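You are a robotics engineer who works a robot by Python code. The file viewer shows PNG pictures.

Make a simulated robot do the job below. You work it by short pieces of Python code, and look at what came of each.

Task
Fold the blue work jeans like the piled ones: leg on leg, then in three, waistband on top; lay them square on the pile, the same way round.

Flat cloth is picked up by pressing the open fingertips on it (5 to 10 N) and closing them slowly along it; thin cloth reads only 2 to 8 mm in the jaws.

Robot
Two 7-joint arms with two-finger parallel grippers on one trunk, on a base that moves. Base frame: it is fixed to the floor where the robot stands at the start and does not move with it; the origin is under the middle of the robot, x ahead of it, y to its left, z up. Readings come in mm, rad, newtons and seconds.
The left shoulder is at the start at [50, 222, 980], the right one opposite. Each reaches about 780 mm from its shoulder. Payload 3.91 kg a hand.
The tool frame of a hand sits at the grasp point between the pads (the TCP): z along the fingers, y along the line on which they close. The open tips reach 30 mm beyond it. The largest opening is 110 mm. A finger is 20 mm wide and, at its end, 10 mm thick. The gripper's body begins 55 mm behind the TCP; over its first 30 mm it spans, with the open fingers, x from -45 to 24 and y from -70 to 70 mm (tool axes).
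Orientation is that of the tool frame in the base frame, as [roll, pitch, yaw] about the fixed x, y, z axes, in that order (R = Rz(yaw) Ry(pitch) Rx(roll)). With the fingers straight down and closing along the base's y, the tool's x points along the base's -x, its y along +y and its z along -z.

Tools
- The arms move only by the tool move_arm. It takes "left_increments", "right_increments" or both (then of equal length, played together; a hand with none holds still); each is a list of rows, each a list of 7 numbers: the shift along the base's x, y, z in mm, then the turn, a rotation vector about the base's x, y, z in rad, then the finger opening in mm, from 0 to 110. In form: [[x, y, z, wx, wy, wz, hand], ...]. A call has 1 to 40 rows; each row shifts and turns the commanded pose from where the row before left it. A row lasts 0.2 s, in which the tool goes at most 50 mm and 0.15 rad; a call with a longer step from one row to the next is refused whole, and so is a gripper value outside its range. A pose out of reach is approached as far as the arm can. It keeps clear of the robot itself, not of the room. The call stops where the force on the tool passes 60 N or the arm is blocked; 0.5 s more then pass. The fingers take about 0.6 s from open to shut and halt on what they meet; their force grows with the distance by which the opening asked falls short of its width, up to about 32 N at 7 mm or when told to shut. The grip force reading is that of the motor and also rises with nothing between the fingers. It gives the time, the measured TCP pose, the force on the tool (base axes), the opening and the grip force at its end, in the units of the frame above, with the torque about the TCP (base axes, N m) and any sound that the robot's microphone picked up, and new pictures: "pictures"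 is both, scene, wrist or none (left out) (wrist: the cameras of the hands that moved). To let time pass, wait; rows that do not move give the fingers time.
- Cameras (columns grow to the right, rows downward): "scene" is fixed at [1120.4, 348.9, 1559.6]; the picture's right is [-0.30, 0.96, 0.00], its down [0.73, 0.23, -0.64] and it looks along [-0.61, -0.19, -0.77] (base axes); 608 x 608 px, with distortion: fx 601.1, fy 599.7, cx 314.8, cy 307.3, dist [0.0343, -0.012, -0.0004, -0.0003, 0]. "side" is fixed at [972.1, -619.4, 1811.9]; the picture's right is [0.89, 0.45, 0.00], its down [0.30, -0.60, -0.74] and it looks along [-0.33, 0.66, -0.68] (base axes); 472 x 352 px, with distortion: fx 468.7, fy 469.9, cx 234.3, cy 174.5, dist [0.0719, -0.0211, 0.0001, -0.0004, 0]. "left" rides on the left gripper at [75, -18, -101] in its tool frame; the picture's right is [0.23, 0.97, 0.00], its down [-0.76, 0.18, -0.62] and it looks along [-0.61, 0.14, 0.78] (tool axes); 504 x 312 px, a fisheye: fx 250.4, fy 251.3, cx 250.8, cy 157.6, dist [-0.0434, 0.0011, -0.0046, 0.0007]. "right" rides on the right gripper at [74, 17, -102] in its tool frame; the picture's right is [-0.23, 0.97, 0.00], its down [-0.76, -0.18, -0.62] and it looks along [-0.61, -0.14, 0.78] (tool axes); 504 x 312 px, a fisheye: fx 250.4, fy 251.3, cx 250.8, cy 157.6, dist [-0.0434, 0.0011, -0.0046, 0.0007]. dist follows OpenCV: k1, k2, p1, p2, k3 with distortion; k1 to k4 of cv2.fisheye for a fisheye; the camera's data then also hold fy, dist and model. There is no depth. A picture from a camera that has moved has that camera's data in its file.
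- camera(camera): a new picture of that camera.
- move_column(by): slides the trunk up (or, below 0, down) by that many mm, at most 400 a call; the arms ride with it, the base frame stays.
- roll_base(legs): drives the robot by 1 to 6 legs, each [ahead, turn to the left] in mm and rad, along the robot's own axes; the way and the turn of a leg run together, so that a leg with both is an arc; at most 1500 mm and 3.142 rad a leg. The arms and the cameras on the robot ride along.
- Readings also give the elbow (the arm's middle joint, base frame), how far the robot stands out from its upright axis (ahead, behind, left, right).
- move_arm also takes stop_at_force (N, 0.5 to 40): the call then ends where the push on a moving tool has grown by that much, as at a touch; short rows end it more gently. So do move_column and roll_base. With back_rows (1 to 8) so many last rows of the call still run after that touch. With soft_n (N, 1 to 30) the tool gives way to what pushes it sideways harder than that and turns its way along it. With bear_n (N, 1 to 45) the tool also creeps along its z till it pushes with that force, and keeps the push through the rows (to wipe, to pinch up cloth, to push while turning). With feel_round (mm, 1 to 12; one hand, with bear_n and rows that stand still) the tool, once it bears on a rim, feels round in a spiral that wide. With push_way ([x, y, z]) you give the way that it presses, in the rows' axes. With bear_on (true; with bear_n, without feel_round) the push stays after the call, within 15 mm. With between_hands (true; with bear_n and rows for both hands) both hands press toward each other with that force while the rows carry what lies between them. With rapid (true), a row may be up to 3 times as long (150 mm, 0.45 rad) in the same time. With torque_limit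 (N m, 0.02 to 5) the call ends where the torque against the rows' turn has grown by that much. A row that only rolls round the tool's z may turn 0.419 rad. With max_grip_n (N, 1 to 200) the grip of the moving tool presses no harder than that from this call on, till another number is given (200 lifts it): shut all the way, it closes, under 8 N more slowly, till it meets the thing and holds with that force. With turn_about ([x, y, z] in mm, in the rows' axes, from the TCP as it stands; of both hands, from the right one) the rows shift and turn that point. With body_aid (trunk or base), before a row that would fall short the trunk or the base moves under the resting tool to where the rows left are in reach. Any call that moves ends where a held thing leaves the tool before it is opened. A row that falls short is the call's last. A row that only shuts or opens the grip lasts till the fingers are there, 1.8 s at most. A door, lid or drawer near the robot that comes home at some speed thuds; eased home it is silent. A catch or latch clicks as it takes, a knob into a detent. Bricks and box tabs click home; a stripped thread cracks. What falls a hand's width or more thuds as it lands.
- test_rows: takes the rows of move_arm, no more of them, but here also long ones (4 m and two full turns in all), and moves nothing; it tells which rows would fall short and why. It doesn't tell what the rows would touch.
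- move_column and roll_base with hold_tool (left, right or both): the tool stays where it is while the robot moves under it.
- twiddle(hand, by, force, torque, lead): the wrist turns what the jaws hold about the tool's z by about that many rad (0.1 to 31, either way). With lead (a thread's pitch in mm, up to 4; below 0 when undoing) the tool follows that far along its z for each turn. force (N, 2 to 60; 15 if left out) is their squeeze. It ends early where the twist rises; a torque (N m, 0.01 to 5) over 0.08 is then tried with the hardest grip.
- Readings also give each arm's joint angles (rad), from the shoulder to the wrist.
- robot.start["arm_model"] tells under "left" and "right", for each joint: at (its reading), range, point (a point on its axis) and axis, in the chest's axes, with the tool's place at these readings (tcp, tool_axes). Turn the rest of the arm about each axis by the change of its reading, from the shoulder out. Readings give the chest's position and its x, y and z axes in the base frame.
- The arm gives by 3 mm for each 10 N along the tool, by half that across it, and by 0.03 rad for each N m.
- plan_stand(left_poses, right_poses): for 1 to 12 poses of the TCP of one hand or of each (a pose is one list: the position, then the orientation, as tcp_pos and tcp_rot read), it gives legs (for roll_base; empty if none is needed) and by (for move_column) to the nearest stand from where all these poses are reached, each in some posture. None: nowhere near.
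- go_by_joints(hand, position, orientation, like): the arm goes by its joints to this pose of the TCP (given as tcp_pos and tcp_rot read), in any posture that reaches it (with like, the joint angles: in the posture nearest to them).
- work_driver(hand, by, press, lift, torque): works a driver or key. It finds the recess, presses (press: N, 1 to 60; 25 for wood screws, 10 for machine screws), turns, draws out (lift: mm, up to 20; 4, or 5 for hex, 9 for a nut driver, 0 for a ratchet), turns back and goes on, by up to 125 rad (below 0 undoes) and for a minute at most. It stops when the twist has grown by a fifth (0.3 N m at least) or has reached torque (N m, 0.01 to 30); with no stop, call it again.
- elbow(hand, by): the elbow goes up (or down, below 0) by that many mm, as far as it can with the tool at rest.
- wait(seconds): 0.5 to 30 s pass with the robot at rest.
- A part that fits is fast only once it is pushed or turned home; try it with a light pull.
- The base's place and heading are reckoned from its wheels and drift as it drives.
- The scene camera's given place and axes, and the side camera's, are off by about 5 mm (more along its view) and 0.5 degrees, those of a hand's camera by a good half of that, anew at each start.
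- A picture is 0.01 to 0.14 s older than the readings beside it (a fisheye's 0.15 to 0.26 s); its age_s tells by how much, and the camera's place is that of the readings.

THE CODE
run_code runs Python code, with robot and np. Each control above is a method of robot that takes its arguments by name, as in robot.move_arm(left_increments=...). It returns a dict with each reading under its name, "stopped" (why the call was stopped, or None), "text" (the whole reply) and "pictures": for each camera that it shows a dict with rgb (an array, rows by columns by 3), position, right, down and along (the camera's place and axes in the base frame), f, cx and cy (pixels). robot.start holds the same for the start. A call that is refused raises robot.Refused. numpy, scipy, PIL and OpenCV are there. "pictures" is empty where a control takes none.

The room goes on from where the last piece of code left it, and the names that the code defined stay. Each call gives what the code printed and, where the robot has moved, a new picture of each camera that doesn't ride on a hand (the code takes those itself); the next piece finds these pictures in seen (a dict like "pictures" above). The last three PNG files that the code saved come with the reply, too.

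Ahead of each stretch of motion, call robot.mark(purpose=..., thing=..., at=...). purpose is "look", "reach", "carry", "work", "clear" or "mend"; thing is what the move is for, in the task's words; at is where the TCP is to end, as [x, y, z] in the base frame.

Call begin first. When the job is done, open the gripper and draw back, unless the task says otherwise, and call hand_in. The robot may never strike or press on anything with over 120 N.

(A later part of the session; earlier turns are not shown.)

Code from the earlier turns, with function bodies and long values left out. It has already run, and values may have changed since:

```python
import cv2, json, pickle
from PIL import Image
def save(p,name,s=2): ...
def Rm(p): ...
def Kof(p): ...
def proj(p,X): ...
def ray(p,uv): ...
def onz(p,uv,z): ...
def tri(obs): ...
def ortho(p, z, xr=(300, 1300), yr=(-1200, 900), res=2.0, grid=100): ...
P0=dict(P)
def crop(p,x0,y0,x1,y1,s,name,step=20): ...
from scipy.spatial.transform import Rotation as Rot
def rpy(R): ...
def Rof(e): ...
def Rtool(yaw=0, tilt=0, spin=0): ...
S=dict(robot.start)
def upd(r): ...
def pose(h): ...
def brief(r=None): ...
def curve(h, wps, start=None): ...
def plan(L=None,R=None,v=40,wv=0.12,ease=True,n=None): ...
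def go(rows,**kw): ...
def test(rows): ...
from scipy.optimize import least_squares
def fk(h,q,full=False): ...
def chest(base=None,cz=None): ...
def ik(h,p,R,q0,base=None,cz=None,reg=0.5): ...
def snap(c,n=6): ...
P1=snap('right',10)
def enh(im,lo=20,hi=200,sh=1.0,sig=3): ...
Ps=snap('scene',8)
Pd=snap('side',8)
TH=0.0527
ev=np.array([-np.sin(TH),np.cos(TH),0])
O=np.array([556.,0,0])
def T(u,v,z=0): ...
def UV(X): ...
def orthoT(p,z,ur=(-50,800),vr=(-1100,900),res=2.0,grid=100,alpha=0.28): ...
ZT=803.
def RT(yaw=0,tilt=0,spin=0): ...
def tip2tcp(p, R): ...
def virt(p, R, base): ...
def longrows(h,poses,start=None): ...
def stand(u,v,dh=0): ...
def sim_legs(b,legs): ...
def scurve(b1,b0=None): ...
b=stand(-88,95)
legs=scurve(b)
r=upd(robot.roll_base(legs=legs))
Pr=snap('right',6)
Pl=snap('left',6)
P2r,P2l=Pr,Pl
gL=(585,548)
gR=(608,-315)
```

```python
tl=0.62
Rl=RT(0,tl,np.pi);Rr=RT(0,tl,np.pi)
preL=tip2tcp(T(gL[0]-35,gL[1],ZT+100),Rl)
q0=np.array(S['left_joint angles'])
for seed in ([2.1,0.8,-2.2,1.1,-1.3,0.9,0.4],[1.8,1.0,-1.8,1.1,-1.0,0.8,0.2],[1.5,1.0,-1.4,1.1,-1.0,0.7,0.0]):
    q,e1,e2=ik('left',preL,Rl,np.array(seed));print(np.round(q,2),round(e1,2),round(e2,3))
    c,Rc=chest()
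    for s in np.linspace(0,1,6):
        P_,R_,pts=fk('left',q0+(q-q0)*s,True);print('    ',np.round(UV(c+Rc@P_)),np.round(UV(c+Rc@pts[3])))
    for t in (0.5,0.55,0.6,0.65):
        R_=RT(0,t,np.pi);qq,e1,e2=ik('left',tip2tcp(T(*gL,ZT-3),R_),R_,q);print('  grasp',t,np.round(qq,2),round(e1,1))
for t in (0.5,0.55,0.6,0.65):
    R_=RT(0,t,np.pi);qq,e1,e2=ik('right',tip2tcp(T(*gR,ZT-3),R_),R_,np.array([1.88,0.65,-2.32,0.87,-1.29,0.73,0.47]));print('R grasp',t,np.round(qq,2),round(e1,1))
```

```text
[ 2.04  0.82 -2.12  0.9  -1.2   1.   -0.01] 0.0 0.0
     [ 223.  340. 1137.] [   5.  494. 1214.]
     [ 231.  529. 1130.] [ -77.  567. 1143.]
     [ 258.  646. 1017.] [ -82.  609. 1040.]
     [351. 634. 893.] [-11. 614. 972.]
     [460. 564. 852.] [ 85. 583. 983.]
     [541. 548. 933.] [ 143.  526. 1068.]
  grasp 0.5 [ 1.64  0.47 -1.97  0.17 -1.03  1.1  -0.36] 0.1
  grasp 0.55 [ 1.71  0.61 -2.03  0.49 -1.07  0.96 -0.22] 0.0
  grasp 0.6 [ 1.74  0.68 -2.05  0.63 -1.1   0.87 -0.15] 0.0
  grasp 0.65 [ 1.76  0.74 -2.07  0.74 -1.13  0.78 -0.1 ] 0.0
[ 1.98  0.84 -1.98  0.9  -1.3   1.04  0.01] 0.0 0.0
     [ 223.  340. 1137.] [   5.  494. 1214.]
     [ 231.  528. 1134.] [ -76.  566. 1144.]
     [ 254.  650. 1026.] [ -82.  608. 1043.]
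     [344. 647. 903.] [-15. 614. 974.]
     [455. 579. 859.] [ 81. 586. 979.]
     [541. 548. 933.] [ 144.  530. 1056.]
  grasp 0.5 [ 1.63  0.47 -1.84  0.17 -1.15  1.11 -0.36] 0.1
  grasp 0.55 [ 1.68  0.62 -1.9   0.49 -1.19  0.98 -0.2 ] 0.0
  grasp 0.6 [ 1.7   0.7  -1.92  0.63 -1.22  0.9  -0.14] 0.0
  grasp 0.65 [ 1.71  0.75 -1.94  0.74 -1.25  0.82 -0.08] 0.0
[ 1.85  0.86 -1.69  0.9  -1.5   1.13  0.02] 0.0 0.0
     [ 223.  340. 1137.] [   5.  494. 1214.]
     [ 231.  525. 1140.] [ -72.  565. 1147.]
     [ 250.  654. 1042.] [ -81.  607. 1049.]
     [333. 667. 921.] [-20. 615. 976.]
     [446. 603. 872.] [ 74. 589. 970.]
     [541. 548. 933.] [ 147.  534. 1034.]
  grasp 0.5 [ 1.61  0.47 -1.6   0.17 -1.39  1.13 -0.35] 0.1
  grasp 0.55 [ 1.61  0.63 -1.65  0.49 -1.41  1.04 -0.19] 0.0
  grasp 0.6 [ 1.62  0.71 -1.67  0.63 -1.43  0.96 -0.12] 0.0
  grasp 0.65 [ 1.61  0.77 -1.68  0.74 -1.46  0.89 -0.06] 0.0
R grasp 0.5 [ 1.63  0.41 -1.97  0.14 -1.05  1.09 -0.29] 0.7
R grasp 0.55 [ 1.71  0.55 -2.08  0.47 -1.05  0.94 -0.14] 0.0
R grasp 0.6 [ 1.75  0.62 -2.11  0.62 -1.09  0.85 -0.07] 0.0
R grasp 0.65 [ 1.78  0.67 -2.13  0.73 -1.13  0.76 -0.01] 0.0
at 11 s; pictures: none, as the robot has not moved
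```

```python
tl=0.6
Rl=RT(0,tl,np.pi);Rr=RT(0,tl,np.pi)
preL=T(510,548,1020)
q,e1,e2=ik('left',preL,Rl,np.array([2.0,0.8,-2.0,1.0,-1.3,1.0,0.0]));print(np.round(q,2),e1)
c,Rc=chest()
print([np.round(UV(c+Rc@fk('left',q0+(q-q0)*s)[0])).tolist() for s in np.linspace(0,1,7)])
robot.mark(purpose='reach',thing='far leg of the jeans, side seam at the waist',at=[float(x) for x in tip2tcp(T(*gL,ZT),Rl)])
try:
    r=upd(robot.go_by_joints(hand='left',position=[float(x) for x in preL],orientation=[float(x) for x in rpy(Rl)],like=[float(x) for x in q]));brief(r);print(r['left_joint angles'])
    rows=plan(R=[(T(500,-385,1085),RT(-0.25,0.58,-np.pi/2+0.15),95),(T(540,-315,1000),Rr,85)],wv=0.135)
    t_=test(rows)
    if 'every row' in t_['text']:
        robot.mark(purpose='reach',thing='far leg of the jeans, side seam at the hem',at=[float(x) for x in tip2tcp(T(*gR,ZT),Rr)])
        go(rows)
    Pr=snap('right',5);Pl=snap('left',5)
    Image.fromarray(np.hstack([orthoT(Pl,804,(250,800),(250,900),1,50),orthoT(Pr,804,(250,800),(-600,0),1,50)])).save('o.png')
    save(np.hstack([Pl['rgb'],Pr['rgb']]),'w.png',1.4)
except robot.Refused as ex: print('refused',ex)
```

```text
[ 2.17  0.83 -2.    0.89 -1.28  1.24 -0.  ] 0.00028923617947813516
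[[223.0, 340.0, 1137.0], [220.0, 500.0, 1149.0], [222.0, 620.0, 1081.0], [278.0, 654.0, 981.0], [372.0, 614.0, 920.0], [458.0, 560.0, 928.0], [510.0, 548.0, 1020.0]]
t 16.4 stopped None base [452.6, 90.1, 0.067] chest [452.3, 87.9, 979.0]
  left [1036.5, 574.0, 1020.1] [3.142, -0.599, 0.054] F [0.6, 0.0, 0.5] w 110.0 g 0.1 elb [656.0, 531.0, 1092.0]
  right [987.6, -416.6, 1169.4] [3.138, 0.562, 2.585] F [-0.9, -0.8, -0.3] w 110.0 g 0.1 elb [675.0, -306.9, 1161.0]
[2.157, 0.826, -1.974, 0.869, -1.295, 1.255, -0.01]
21 rows: every row is in reach
t 21.0 stopped None base [452.6, 90.1, 0.067] chest [452.3, 88.0, 979.5]
  left [1036.7, 573.9, 1019.9] [3.14, -0.599, 0.054] F [0.5, 1.4, -0.8] w 110.0 g 0.0 elb [656.0, 531.0, 1092.0]
  right [1112.1, -286.3, 1000.4] [-3.136, -0.602, 0.051] F [-0.2, -0.7, -0.5] w 85.0 g 0.0 elb [723.0, -311.0, 1097.0]
at 21 s; pictures: scene, side, o.png, w.png
```

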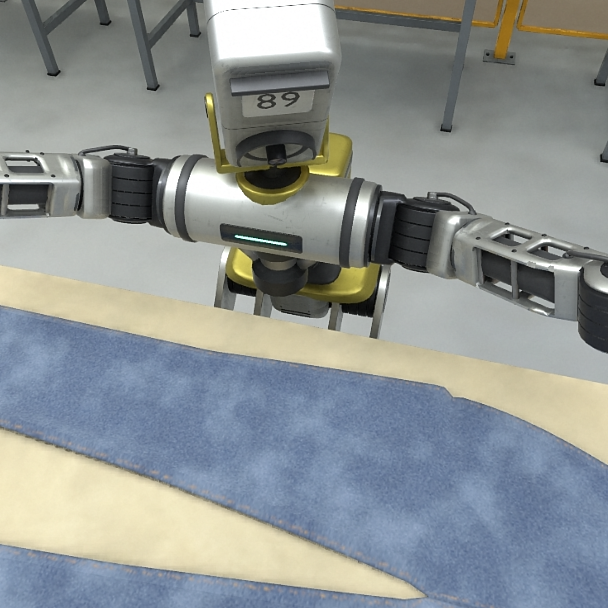

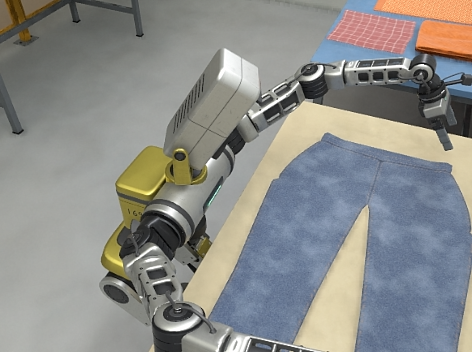

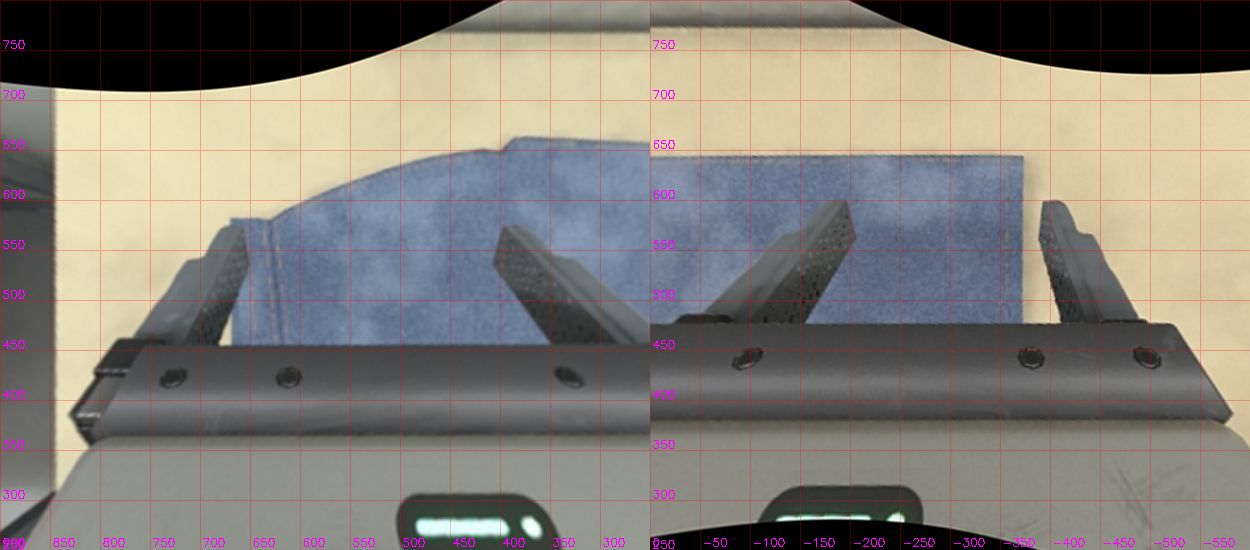

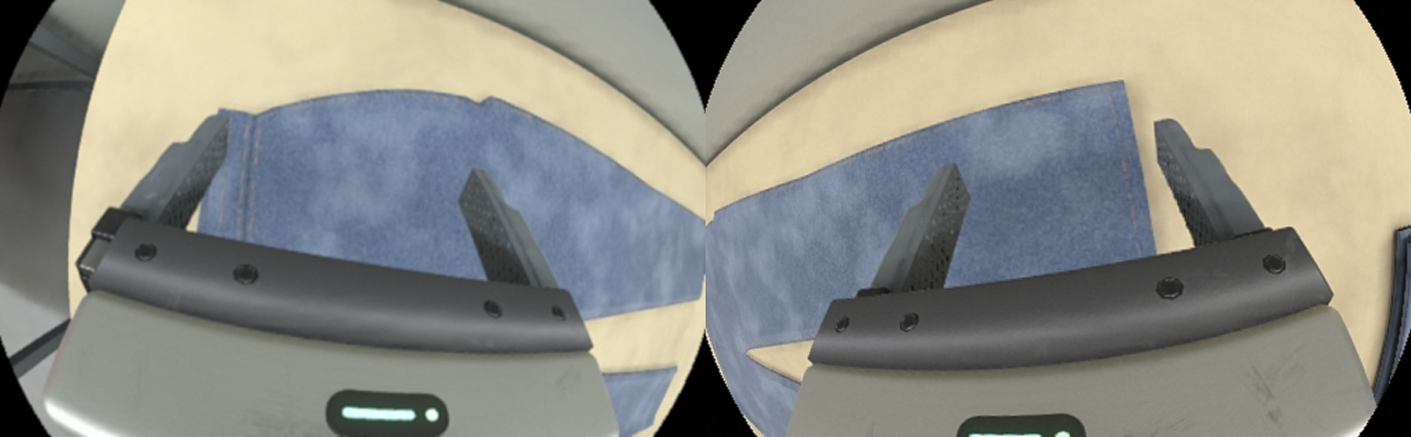

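```python
P3r,P3l=Pr,Pl
views={'scene':(Ps,'scene',0),'side':(Pd,'side',0),'L0':(P0['left'],'left',0),'R0':(P0['right'],'right',0),'R1':(P1,'right',0),
       'L2':(P2l,'left',1),'R2':(P2r,'right',1),'L3':(P3l,'left',1),'R3':(P3r,'right',1)}
ims=[]
for k in ['L0','R0','R1','L2','L3','R3']:
    im=orthoT(views[k][0],798,(-50,830),(-1100,920),3.0,100);cv2.putText(im,k,(40,20),0,0.7,(0,255,0),2);ims.append(im)
Image.fromarray(np.vstack([np.hstack(ims[0:2]),np.hstack(ims[2:4]),np.hstack(ims[4:6])])).save('o.png')
```

```text
at 21 s; pictures: o.png
```

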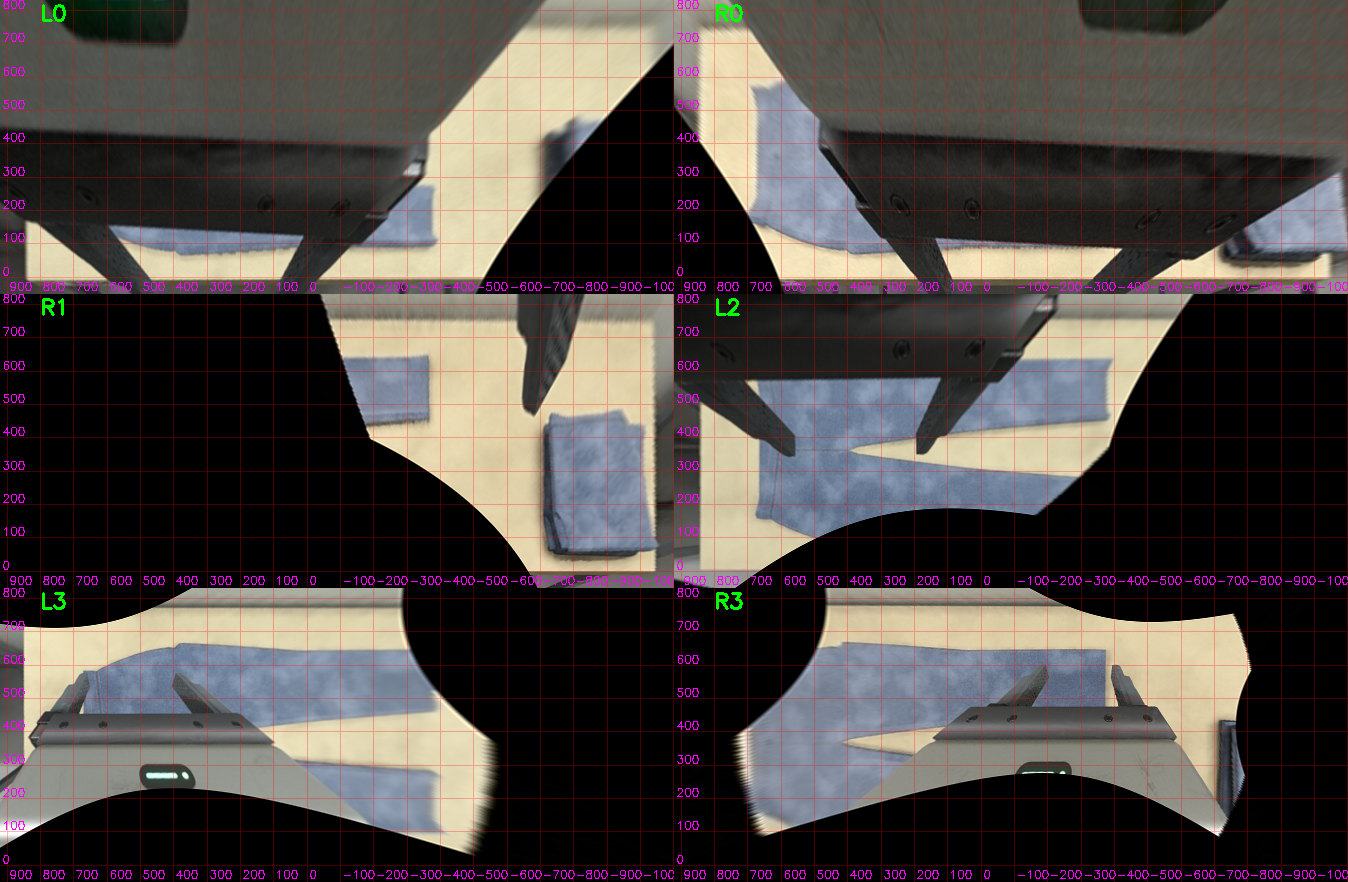

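```python
from scipy.ndimage import map_coordinates, gaussian_filter1d
def edgepts(p,z,kind,val,rng,sgn,win=25,step=40,thr=12):
    # kind 'u': line u=val, over v in rng ; sgn=+1 if the bright (table) side is the larger coordinate
    out=[];img=p['rgb'].astype(float);g=img[...,0]*1.0+img[...,1]*0.3-img[...,2]*0.6
    for s in np.arange(rng[0],rng[1]+1,step):
        d=np.arange(-win,win+.1,0.5)
        prof=[]
        for ds in(-8,-4,0,4,8):
            X=np.array([T(val+k,s+ds,z) if kind=='u' else T(s+ds,val+k,z) for k in d]);uv=proj(p,X)
            if uv.min()<2 or uv[:,0].max()>g.shape[1]-3 or uv[:,1].max()>g.shape[0]-3: prof=None;break
            prof.append(map_coordinates(g,[uv[:,1],uv[:,0]],order=1))
        if prof is None: continue
        pr=np.mean(prof,0)
        a,b=(pr[-8:].mean(),pr[:8].mean()) if sgn>0 else (pr[:8].mean(),pr[-8:].mean())
        if a-b<25: continue
        gr=gaussian_filter1d(pr,3,order=1)*sgn;i=np.argmax(gr)
        if i<4 or i>len(d)-5: continue
        X=T(val+d[i],s,z) if kind=='u' else T(s,val+d[i],z)
        out.append((proj(p,X)[0],val+d[i],s))
    return out
E=[]
spec={'scene':[('F',(-350,560))],'side':[('F',(-200,820)),('L',(40,560))],
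'L0':[('F',(-450,0)),('F',(150,450)),('L',(20,120)),('B',(-900,-700))],'R0':[('F',(-1000,-600)),('F',(-280,80)),('F',(300,500)),('L',(450,700))],
'R1':[('B',(-600,-150)),('B',(-1000,-830)),('R',(150,720)),('F',(-1000,-740))],
'L2':[('L',(30,450)),('F',(700,820)),('B',(-560,-280))],'R2':[('B',(-1000,-350)),('R',(200,720))],
'L3':[('B',(-230,400)),('L',(380,680))],'R3':[('B',(-230,500))]}
for k,l in spec.items():
    for e,rng in l:
        kind,val,sg={'F':('u',2,1),'B':('u',765,-1),'L':('v',850,-1),'R':('v',-1045,1)}[e]
        pts=edgepts(views[k][0],798,kind,val,rng,sg,win=35)
        print(k,e,[round(a[1]) for a in pts])
        E+=[(k,e,a[0]) for a in pts]
tiles=[]
feat={'crotch':(362,398),'nnotch':(68,390),'fnotch':(660,387)}
vis={'crotch':['scene','side','L2','R3'],'nnotch':['scene','side','L0','R0'],'fnotch':['L3','R3']}
for f,ks in vis.items():
    row=[]
    for k in ks:
        u,v=feat[f];im=orthoT(views[k][0],798,(u-45,u+45),(v-45,v+45),0.3,20,0.15);cv2.putText(im,k,(40,20),0,0.6,(0,255,0),2);row.append(im[:300,:300])
    while len(row)<4: row.append(np.zeros_like(row[0]))
    tiles.append(np.hstack(row))
Image.fromarray(np.vstack(tiles)).save('o.png')
```

```text
scene F [3, 2, 2, 2, 2, 2, 2, 2, 2, 2, -19, 2, 2, 2, 2, 2, 2, 2, 2, 2, 2, 2, 2]
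side F [-2, -2, -3, -3, -4, -4, -4, -4, -4, -4, -4, -4, -5, -5, -6, -6, -6, -6, -6, -6, -6, -6, -7, -7, -8, -7]
side L [869, 869, 870, 868, 870, 870, 869, 870, 869, 870, 871, 870, 870, 871]
L0 F [-6, -5, -6, -6, -6, -6, -6, -6, -6, -6]
L0 F [-8, -8, -8, -8, -8, -8, -8, -8]
L0 L [842, 843, 843]
L0 B [740, 748, 748, 744, 744, 748]
R0 F [-5, -6, -5, -4, -5, -4, -6, -4]
R0 F [-6, -6, -6, -6, -6, -6, -6, -6, -6, -6]
R0 F [-6, -6, -6, -6, -6, -6]
R0 L [846, 845, 846, 846, 844]
R1 B [750, 752, 751, 752, 752, 753, 753, 753, 754, 754, 754, 754]
R1 B [749, 748, 746, 750, 747]
R1 R [-1044, -1044, -1042, -1043, -1042, -1042, -1043, -1041, -1042, -1038, -1042, -1040, -1039, -1038]
R1 F [-1, -1, -1, -1]
L2 L [843, 843, 843, 842, 843, 842, 843, 842, 843, 842, 842]
L2 F [4, 4, 4]
L2 B [755, 755, 755, 754, 754, 756, 754]
R2 B [754, 754, 755, 756, 756, 756, 756, 756, 757, 758, 758, 758, 758, 758, 758, 759, 760]
R2 R [-1044, -1042, -1042, -1043, -1040, -1040, -1040, -1040, -1042, -1040]
L3 B [770, 771, 772, 772, 771, 771, 772, 772, 772, 772, 772, 772, 772, 772, 772, 772]
L3 L [850, 850, 850, 850, 850, 850, 850]
R3 B [776, 777, 777, 777, 777, 778, 778, 778, 778, 778, 778, 778, 778, 778, 778]
at 21 s; pictures: o.png
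```

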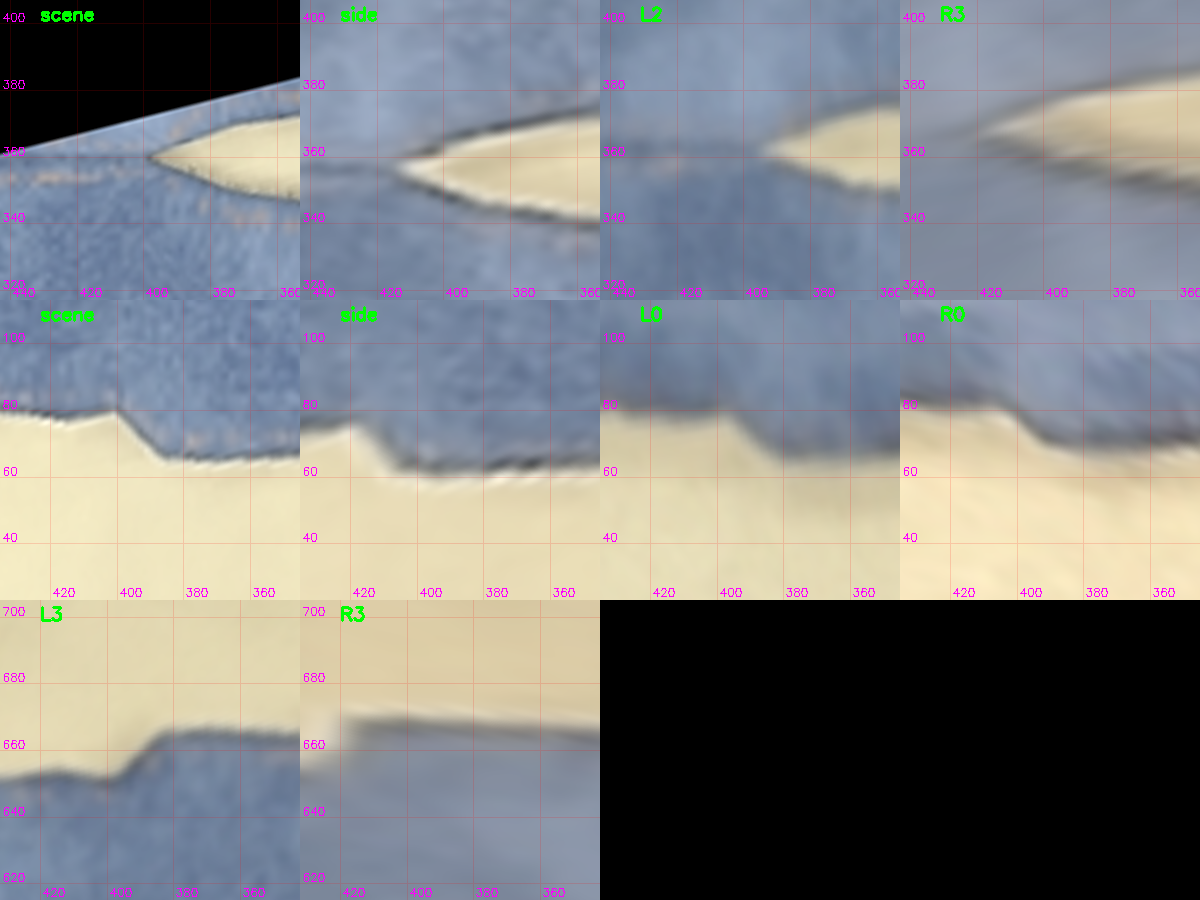

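```python
F=[('crotch','scene',(359.5,398.5)),('crotch','side',(356.5,415)),('crotch','L2',(362,395)),
   ('nn','scene',(65.5,386)),('nn','side',(62,405)),('nn','L0',(66,383)),('nn','R0',(69,391)),('fn','L3',(665,385)),('fn','R3',(670,416))]
Fp=[(f,k,proj(views[k][0],T(u,v,798))[0]) for f,k,(u,v) in F]
cams=['scene','side','left','right']
def corr(p,d,odo=None,piv=None):
    q=dict(p);Rm_=Rm(p)
    R2=Rot.from_rotvec(d[3:6]).as_matrix()@Rm_
    pos=p['position']+Rm_.T@d[:3]
    if odo is not None:
        Rz=Rot.from_euler('z',odo[2]).as_matrix();pos=piv+Rz@(pos-piv)+np.array([odo[0],odo[1],0]);R2=R2@Rz.T
    q['position']=pos;q['right'],q['down'],q['along']=R2;return q
def unpack(x):
    D={c:x[6*i:6*i+6] for i,c in enumerate(cams)}
    return D,x[24:27],x[27:33],x[33:]
piv=np.array([452.,90,0])
def res(x,zfix=None):
    D,odo,tb,fp=unpack(x);z,th,f,b,l,r_=tb
    C={k:corr(p,D[c],odo if s==0 else None,piv) if c in('left','right') else corr(p,D[c],odo,piv) for k,(p,c,s) in views.items()}
    a=np.array([np.cos(th),np.sin(th),0]);b_=np.array([-np.sin(th),np.cos(th),0]);out=[]
    for k in views:
        es=[e for e in E if e[0]==k]
        if not es: continue
        X=onz(C[k],np.array([e[2] for e in es]),z)
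        for e,Xi in zip(es,X):
            dist=np.linalg.norm(Xi-C[k]['position']);sc=dist/C[k]['f']*1.0
            v=(Xi-O)@(a if e[1] in'FB' else b_)-{'F':f,'B':b,'L':l,'R':r_}[e[1]]
            out.append(v/sc)
    for f_,k,uv in Fp:
        i=['crotch','nn','fn'].index(f_);out+=list((proj(C[k],T(fp[2*i],fp[2*i+1],z+4))[0]-uv)/0.7)
    for c in cams:
        s=(4,0.007) if c in('scene','side') else (2.5,0.004)
        out+=list(D[c][:3]/s[0])+list(D[c][3:]/s[1])
    out+=[odo[0]/6,odo[1]/6,odo[2]/0.008]
    if zfix: out.append((z-zfix)/1.0)
    return np.array(out)
x0=np.r_[np.zeros(27),798,TH,0,765,850,-1045,362,398,68,390,660,387]
s=least_squares(res,x0,loss='soft_l1',x_scale=np.r_[[1,1,1,.002,.002,.002]*4,1,1,.002,1,.002,np.ones(10)])
D,odo,tb,fp=unpack(s.x);np.set_printoptions(suppress=True,precision=4,linewidth=160)
print(D,odo,tb,fp,s.cost);print(np.sqrt(np.diag(np.linalg.inv(s.jac.T@s.jac)))[27:33])
```

```text
{'scene': array([-0.1078, -0.8131,  0.5507, -0.0022,  0.0008,  0.003 ]), 'side': array([ 0.5547,  1.4542, -0.2527,  0.0052,  0.0016,  0.0009]), 'left': array([ 0.6033,  6.0576, -0.9597,  0.0014, -0.0004,  0.0018]), 'right': array([ 0.9315,  3.4917,  3.5279,  0.0053, -0.0024,  0.0027])} [ 6.7085  1.4039 -0.0049] [  799.9487     0.0531     6.8207   765.547    847.3531 -1053.4877] [366.1281 396.3484  75.406  384.5661 656.955  386.0535] 23.237215544786498
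[2.9314 0.0014 1.5084 2.2163 2.5254 3.7339]
at 21 s; pictures: none, as the robot has not moved
```

```python
ZT=800.
CAL=dict(D);ODO=odo.copy()
def cal(p,c):
    return corr(p,CAL[c]) if c in('left','right') else corr(p,CAL[c],ODO,piv)
def look(c,n=4): return cal(snap(c,n),c)
gL=(593,552);gR=(615,-322);tl=0.63
Rl=RT(0,tl,np.pi);Rr=RT(0,tl,np.pi)
OP=72
L=[(tip2tcp(T(gL[0]-8,gL[1],ZT+70),Rl),Rl,OP),(tip2tcp(T(*gL,ZT+12),Rl),Rl,OP)]
R_=[(tip2tcp(T(gR[0]-8,gR[1],ZT+70),Rr),Rr,OP),(tip2tcp(T(*gR,ZT+12),Rr),Rr,OP)]
t_=test(plan(L+[(tip2tcp(T(*gL,ZT-8),Rl),Rl,OP)],R_+[(tip2tcp(T(*gR,ZT-8),Rr),Rr,OP)],v=30))
if 'every row' in t_['text']:
    robot.mark(purpose='reach',thing='far leg of the jeans, side seam at waist and hem',at=[float(x) for x in tip2tcp(T(*gL,ZT),Rl)])
    go(plan(L,R_,v=30))
    z=[0,0,0,0,0,0,OP]
    r=go({'left_increments':[z]*5,'right_increments':[z]*5},bear_n=7,push_way=[0,0,-1]);print(r['text'])
    Pr=look('right');Pl=look('left')
    save(np.hstack([Pl['rgb'],Pr['rgb']]),'w.png',1.6)
    for h in('left','right'):
        p,R=pose(h);print(h,UV(p-tip2tcp(np.zeros(3),R)))
```

```text
9 rows: every row is in reach
t 23.1 stopped None base [452.6, 90.1, 0.067] chest [452.2, 88.0, 979.6]
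  left [1109.3, 581.5, 841.3] [-3.142, -0.632, 0.054] F [-0.3, 1.0, 1.2] w 72.0 g 0.0 elb [719.0, 499.0, 1002.0]
  right [1176.8, -289.3, 841.7] [3.14, -0.63, 0.056] F [-0.1, -2.3, 0.2] w 72.7 g 0.0 elb [778.0, -272.0, 1011.0]
t 24.3 stopped None base [452.6, 90.1, 0.067] chest [451.6, 88.0, 979.7]
  left [1109.1, 582.1, 832.7] [3.14, -0.635, 0.056] F [1.1, 1.0, 3.9] w 71.8 g 0.1 elb [719.0, 500.0, 998.0]
  right [1177.3, -289.7, 833.8] [3.138, -0.635, 0.054] F [-1.7, -0.8, 5.2] w 71.6 g 0.1 elb [778.0, -272.0, 1006.0]
time: 24.3
left_tcp_pos: [1109.1, 582.1, 832.7]
left_tcp_rot: [3.14, -0.635, 0.056]
left_contact_force: [1.1, 1.0, 3.9]
left_mean force: [0.64, 0.8, 0.86]
left_ft_torque: [-0.25, 0.07, -0.16]
left_width: 71.8
left_gripper_force: 0.1
left_joint angles: [1.67, 0.674, -1.876, 0.56, -1.211, 0.883, -0.188]
left_elbow: [719.0, 500.0, 998.0]
right_tcp_pos: [1177.3, -289.7, 833.8]
right_tcp_rot: [3.138, -0.635, 0.054]
right_contact_force: [-1.7, -0.8, 5.2]
right_mean force: [-0.48, -1.52, 1.85]
right_ft_torque: [0.06, -0.23, 0.19]
right_width: 71.6
right_gripper_force: 0.1
right_joint angles: [1.709, 0.623, -2.0, 0.579, -1.164, 0.845, -0.093]
right_elbow: [778.0, -272.0, 1006.0]
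left joints allow a turn about the tool's z of: [2.793, -3.316]
right joints allow a turn about the tool's z of: [3.142, -2.967]
trunk travel left (down, up): [-222.0, 261.0]
robot x, y, heading: [452.6, 90.1, 0.067]
stands out: [720.0, 290.0, 510.0, 480.0]
chest position: [451.6, 88.0, 979.7]
chest axes: [[0.9977, 0.0675, 0.0009], [-0.0675, 0.9977, -0.0002], [-0.0009, 0.0001, 1.0]]
stops so far: 1
left [592.7393 552.1414 802.6161]
right [ 614.9219 -322.1203  803.7162]
at 24 s; pictures: scene, side, w.png
```

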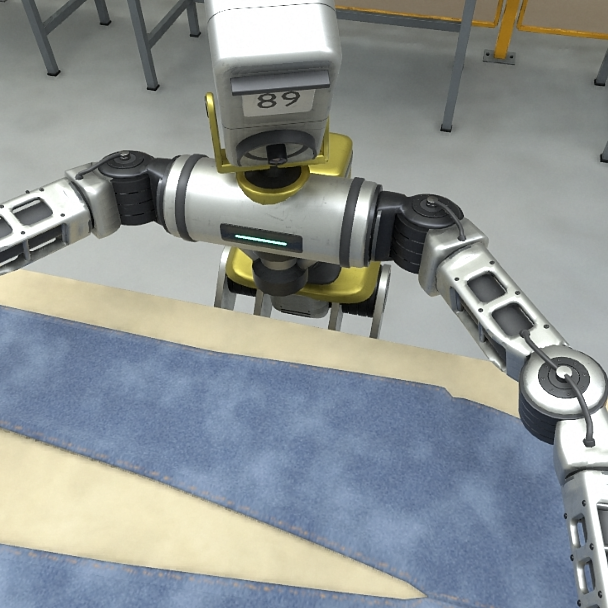

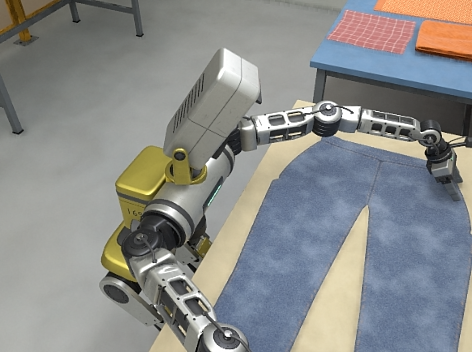

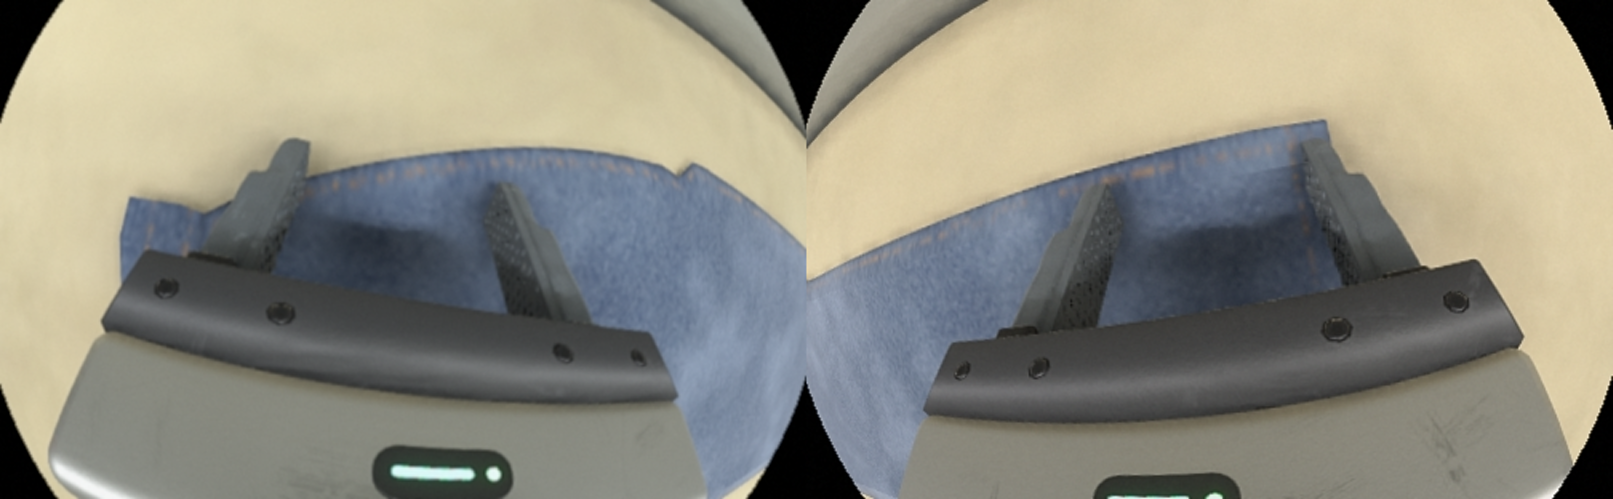

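```python
def pinchrows(op,shift,n=9,pre=3,post=2):
    rows=[[0,0,0,0,0,0,float(op)]]*pre
    for i in range(1,n+1): rows=rows+[[float(x) for x in np.array(shift)/n]+[0,0,0,float(op*(1-i/n))]]
    return rows+[[0,0,0,0,0,0,0.]]*post
robot.mark(purpose='work',thing='pinch up the far leg of the jeans',at=[float(x) for x in pose('left')[0]-26*ev])
r=go({'left_increments':pinchrows(OP,-26*ev),'right_increments':pinchrows(OP,26*ev)},bear_n=8,push_way=[0,0,-1])
Pr=look('right');Pl=look('left')
save(np.hstack([Pl['rgb'],Pr['rgb']]),'w.png',1.6)
def tips():
    for h in('left','right'):
        p,R=pose(h);print(h,'tip',np.round(UV(p-tip2tcp(np.zeros(3),R)),1),'tcp',np.round(UV(p),1))
tips()
```

```text
t 27.5 stopped None base [452.6, 90.1, 0.067] chest [451.0, 87.9, 979.6]
  left [1110.4, 557.1, 832.4] [-3.142, -0.641, 0.058] F [-0.8, 2.3, 7.2] w 3.4 g 31.6 elb [714.0, 505.0, 1004.0]
  right [1175.4, -264.3, 833.6] [3.135, -0.64, 0.056] F [1.7, -2.2, 7.9] w 4.9 g 32.6 elb [776.0, -275.0, 1014.0]
left tip [592.9 527.2 802.4] tcp [583.  527.1 832.4]
right tip [ 614.5 -296.7  803.6] tcp [ 604.6 -296.6  833.6]
at 28 s; pictures: scene, side, w.png
```

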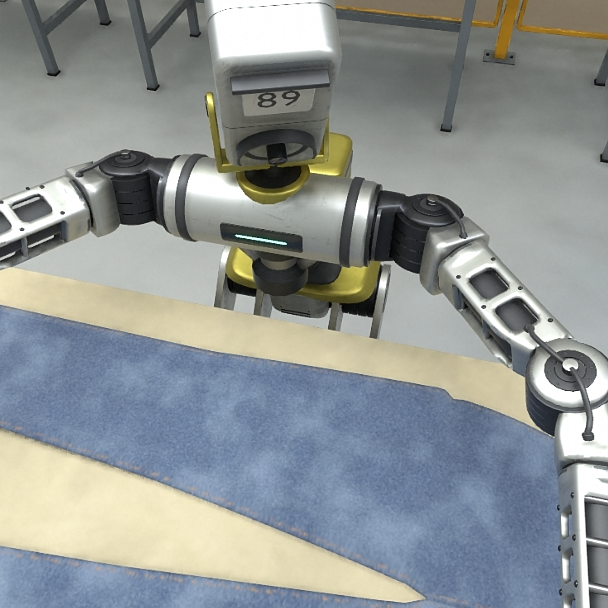

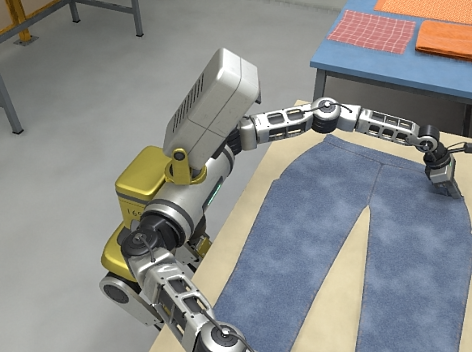

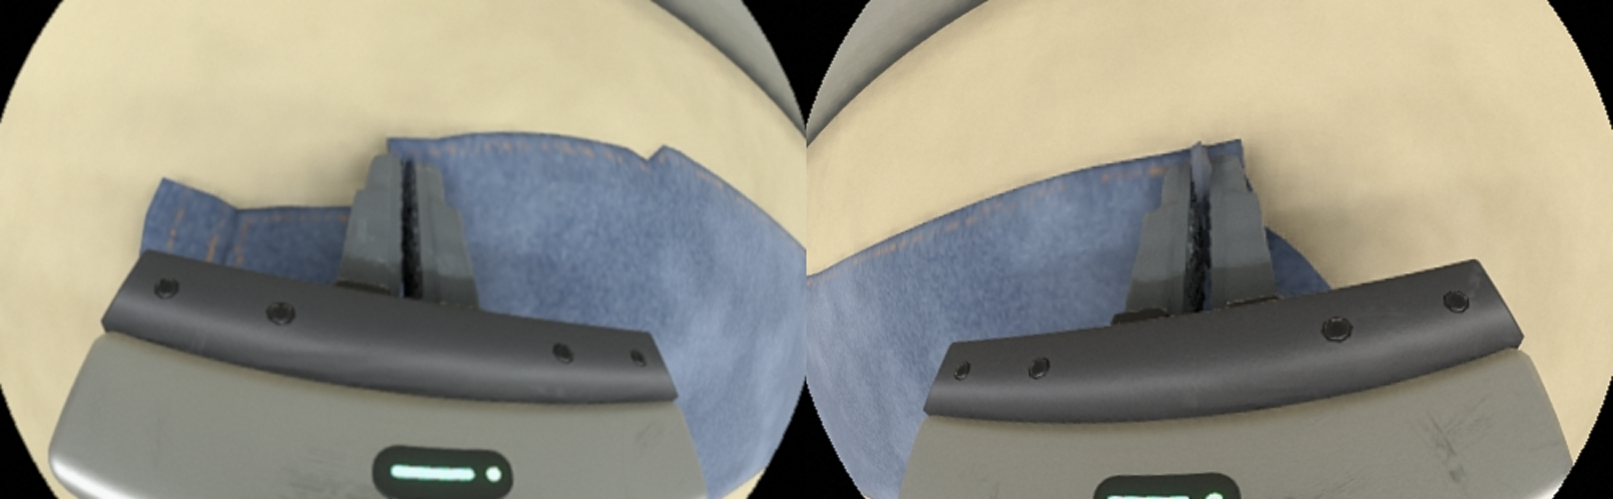

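```python
vL,vR=527,-297
def tp(u,v,h,R): return tip2tcp(T(u,v,ZT+h),R)
def RF(t): return RT(0,t,np.pi)
upL=[(tp(560,vL,70,RF(0.66)),RF(0.66),0),(tp(500,vL,150,RF(0.72)),RF(0.72),0),(tp(430,vL,195,RF(0.78)),RF(0.78),0)]
upR=[(tp(585,vR,75,RF(0.66)),RF(0.66),0),(tp(525,vR,160,RF(0.72)),RF(0.72),0),(tp(450,vR,215,RF(0.78)),RF(0.78),0)]
test(plan(upL,upR,v=30))
b0=np.array(S['robot x, y, heading'])
for back,tl in [(100,0.7),(120,0.8),(120,0.9),(150,0.9),(150,1.0)]:
    b=sim_legs(b0,[[-back,0]])
    sl=[(p,R) for p,R,w in upL]+[virt(tp(u,vL,h,RF(tl)),RF(tl),b) for u,h in[(230,130),(143,20)]]
    sr=[(p,R) for p,R,w in upR]+[virt(tp(u,vR,h,RF(tl)),RF(tl),b) for u,h in[(220,130),(115,20)]]
    print(back,tl,robot.test_rows(left_increments=longrows('left',sl),right_increments=longrows('right',sr))['text'][:400])
```

```text
11 rows: every row is in reach
100 0.7 right hand would fall short: row 5 (row 5: joint 4 at its end (1 is at the shoulder); short by 16.0 mm and 0.0 rad; the last pose is in reach with the trunk moved by -50.0 mm; with body_aid the robot looks for a place from which the rows are in reach)
120 0.8 right hand would fall short: row 5 (row 5: joint 4 at its end (1 is at the shoulder); short by 15.0 mm and 0.0 rad; the last pose is in reach with the trunk moved by 50.0 mm; with body_aid the robot looks for a place from which the rows are in reach)
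120 0.9 right hand would fall short: row 5 (row 5: joint 4 at its end (1 is at the shoulder); short by 36.0 mm and 0.0 rad; the last pose is in reach with the trunk moved by -100.0 mm; with body_aid the robot looks for a place from which the rows are in reach)
150 0.9 every row is in reach
150 1.0 right hand would fall short: row 5 (row 5: joint 4 at its end (1 is at the shoulder); short by 10.0 mm and 0.0 rad; the last pose is in reach with the trunk moved by 50.0 mm; with body_aid the robot looks for a place from which the rows are in reach)
at 28 s; pictures: scene, side
```

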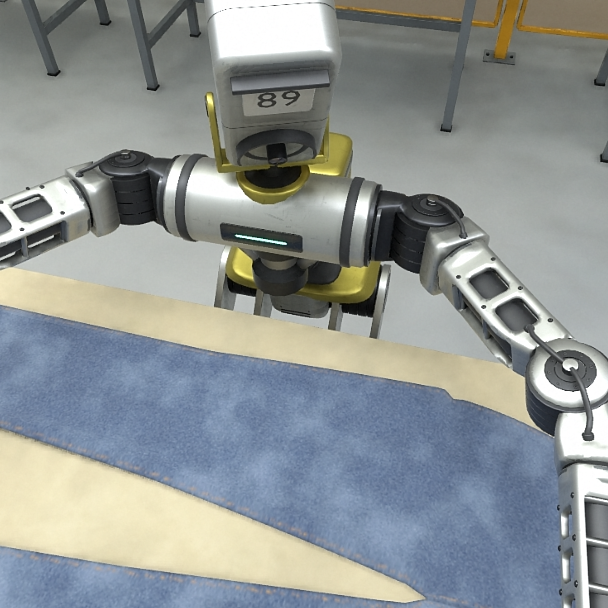

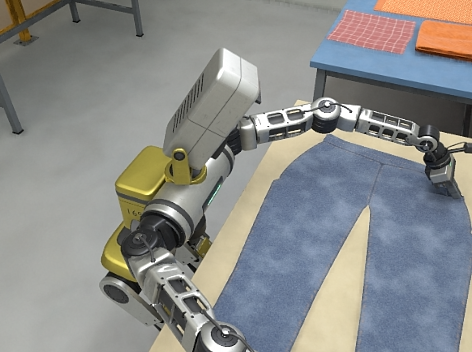

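```python
upL=[(tp(562,vL,65,RF(0.66)),RF(0.66),0),(tp(505,vL,140,RF(0.72)),RF(0.72),0),(tp(445,vL,188,RF(0.78)),RF(0.78),0)]
upR=[(tp(587,vR,70,RF(0.66)),RF(0.66),0),(tp(530,vR,150,RF(0.72)),RF(0.72),0),(tp(465,vR,210,RF(0.78)),RF(0.78),0)]
robot.mark(purpose='work',thing='fold the far leg onto the near leg',at=[float(x) for x in tp(143,vL,20,RF(0.9))])
r=go(plan(upL,upR,v=26));tips()
def show():
    global Pr,Pl,Ps,Pd
    Pr=look('right');Pl=look('left');Ps=look('scene',3);Pd=look('side',4)
    save(np.hstack([Pl['rgb'],Pr['rgb']]),'w.png',1.6);save(Pd,'d.png',2.5)
show()
```

```text
t 30.2 stopped None base [452.6, 90.1, 0.067] chest [452.4, 88.0, 980.4]
  left [959.2, 547.1, 1010.0] [3.136, -0.766, 0.051] F [1.0, -1.1, -1.9] w 3.4 g 31.8 elb [561.0, 594.0, 1049.0]
  right [1022.7, -271.9, 1032.4] [-3.133, -0.764, 0.044] F [-0.6, 0.8, -3.1] w 5.0 g 32.4 elb [635.0, -383.0, 1085.0]
left tip [445.  524.9 981.4] tcp [ 431.5  525.1 1010. ]
right tip [ 465.3 -296.  1003.8] tcp [ 451.7 -296.1 1032.4]
at 32 s; pictures: scene, side, w.png, d.png
```

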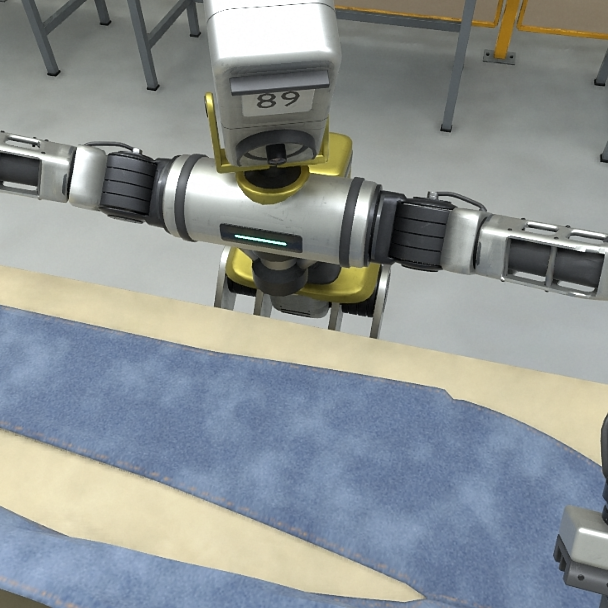

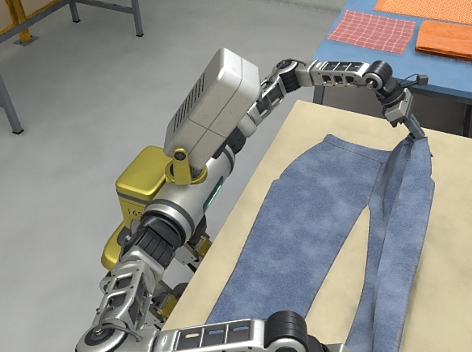

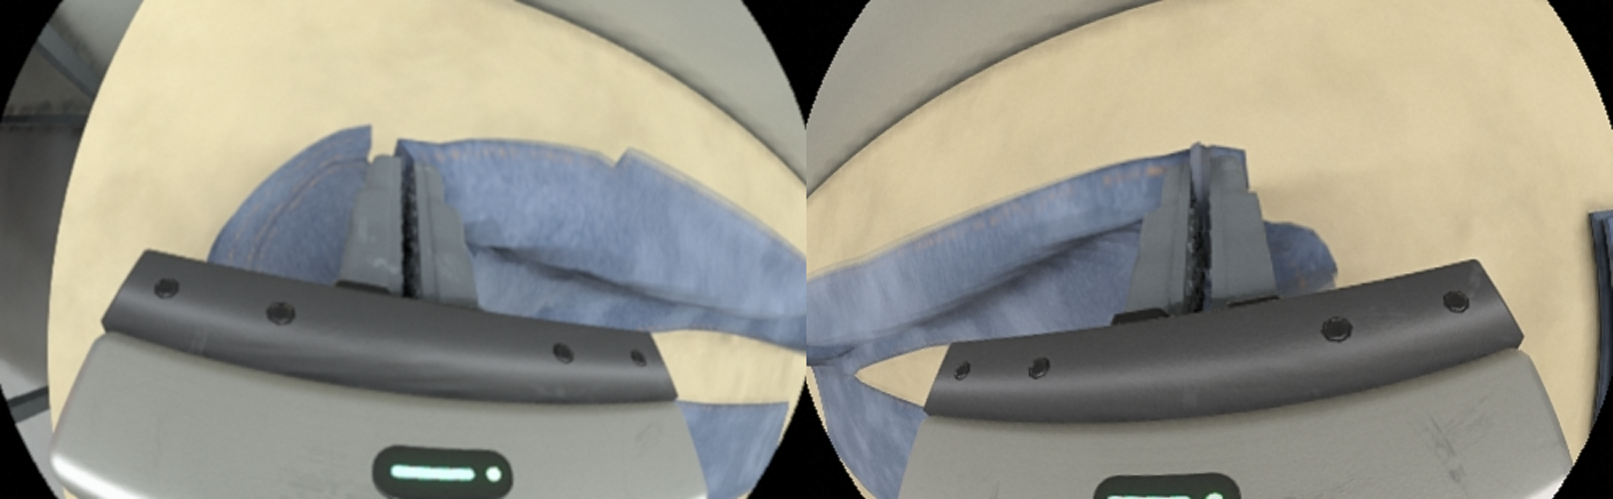

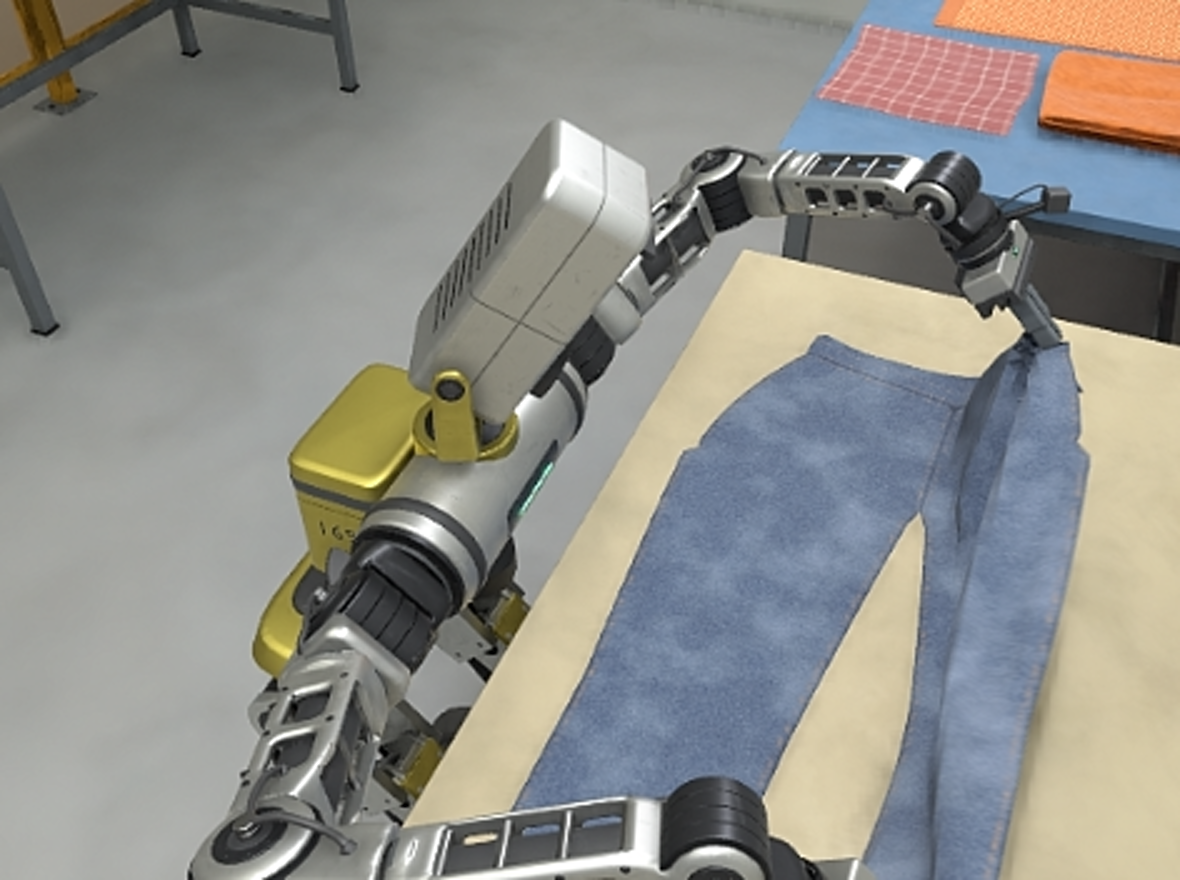

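```python
robot.mark(purpose='work',thing='fold the far leg onto the near leg',at=[float(x) for x in tp(143,vL,20,RF(0.9))])
r=upd(robot.roll_base(legs=[[-150,0]]));brief(r);tips();show()
```

```text
t 33.4 stopped None base [303.0, 79.1, 0.068] chest [302.1, 78.0, 980.4]
  left [808.8, 537.7, 1009.9] [3.136, -0.766, 0.052] F [-0.6, -0.4, -0.7] w 3.2 g 32.0 elb [410.0, 584.0, 1050.0]
  right [872.6, -281.3, 1032.1] [-3.135, -0.764, 0.045] F [0.4, -0.3, -1.9] w 4.9 g 31.4 elb [485.0, -393.0, 1085.0]
left tip [294.4 523.5 981.3] tcp [ 280.8  523.6 1009.9]
right tip [ 314.9 -297.5 1003.5] tcp [ 301.3 -297.6 1032.1]
at 35 s; pictures: scene, side, w.png, d.png
```

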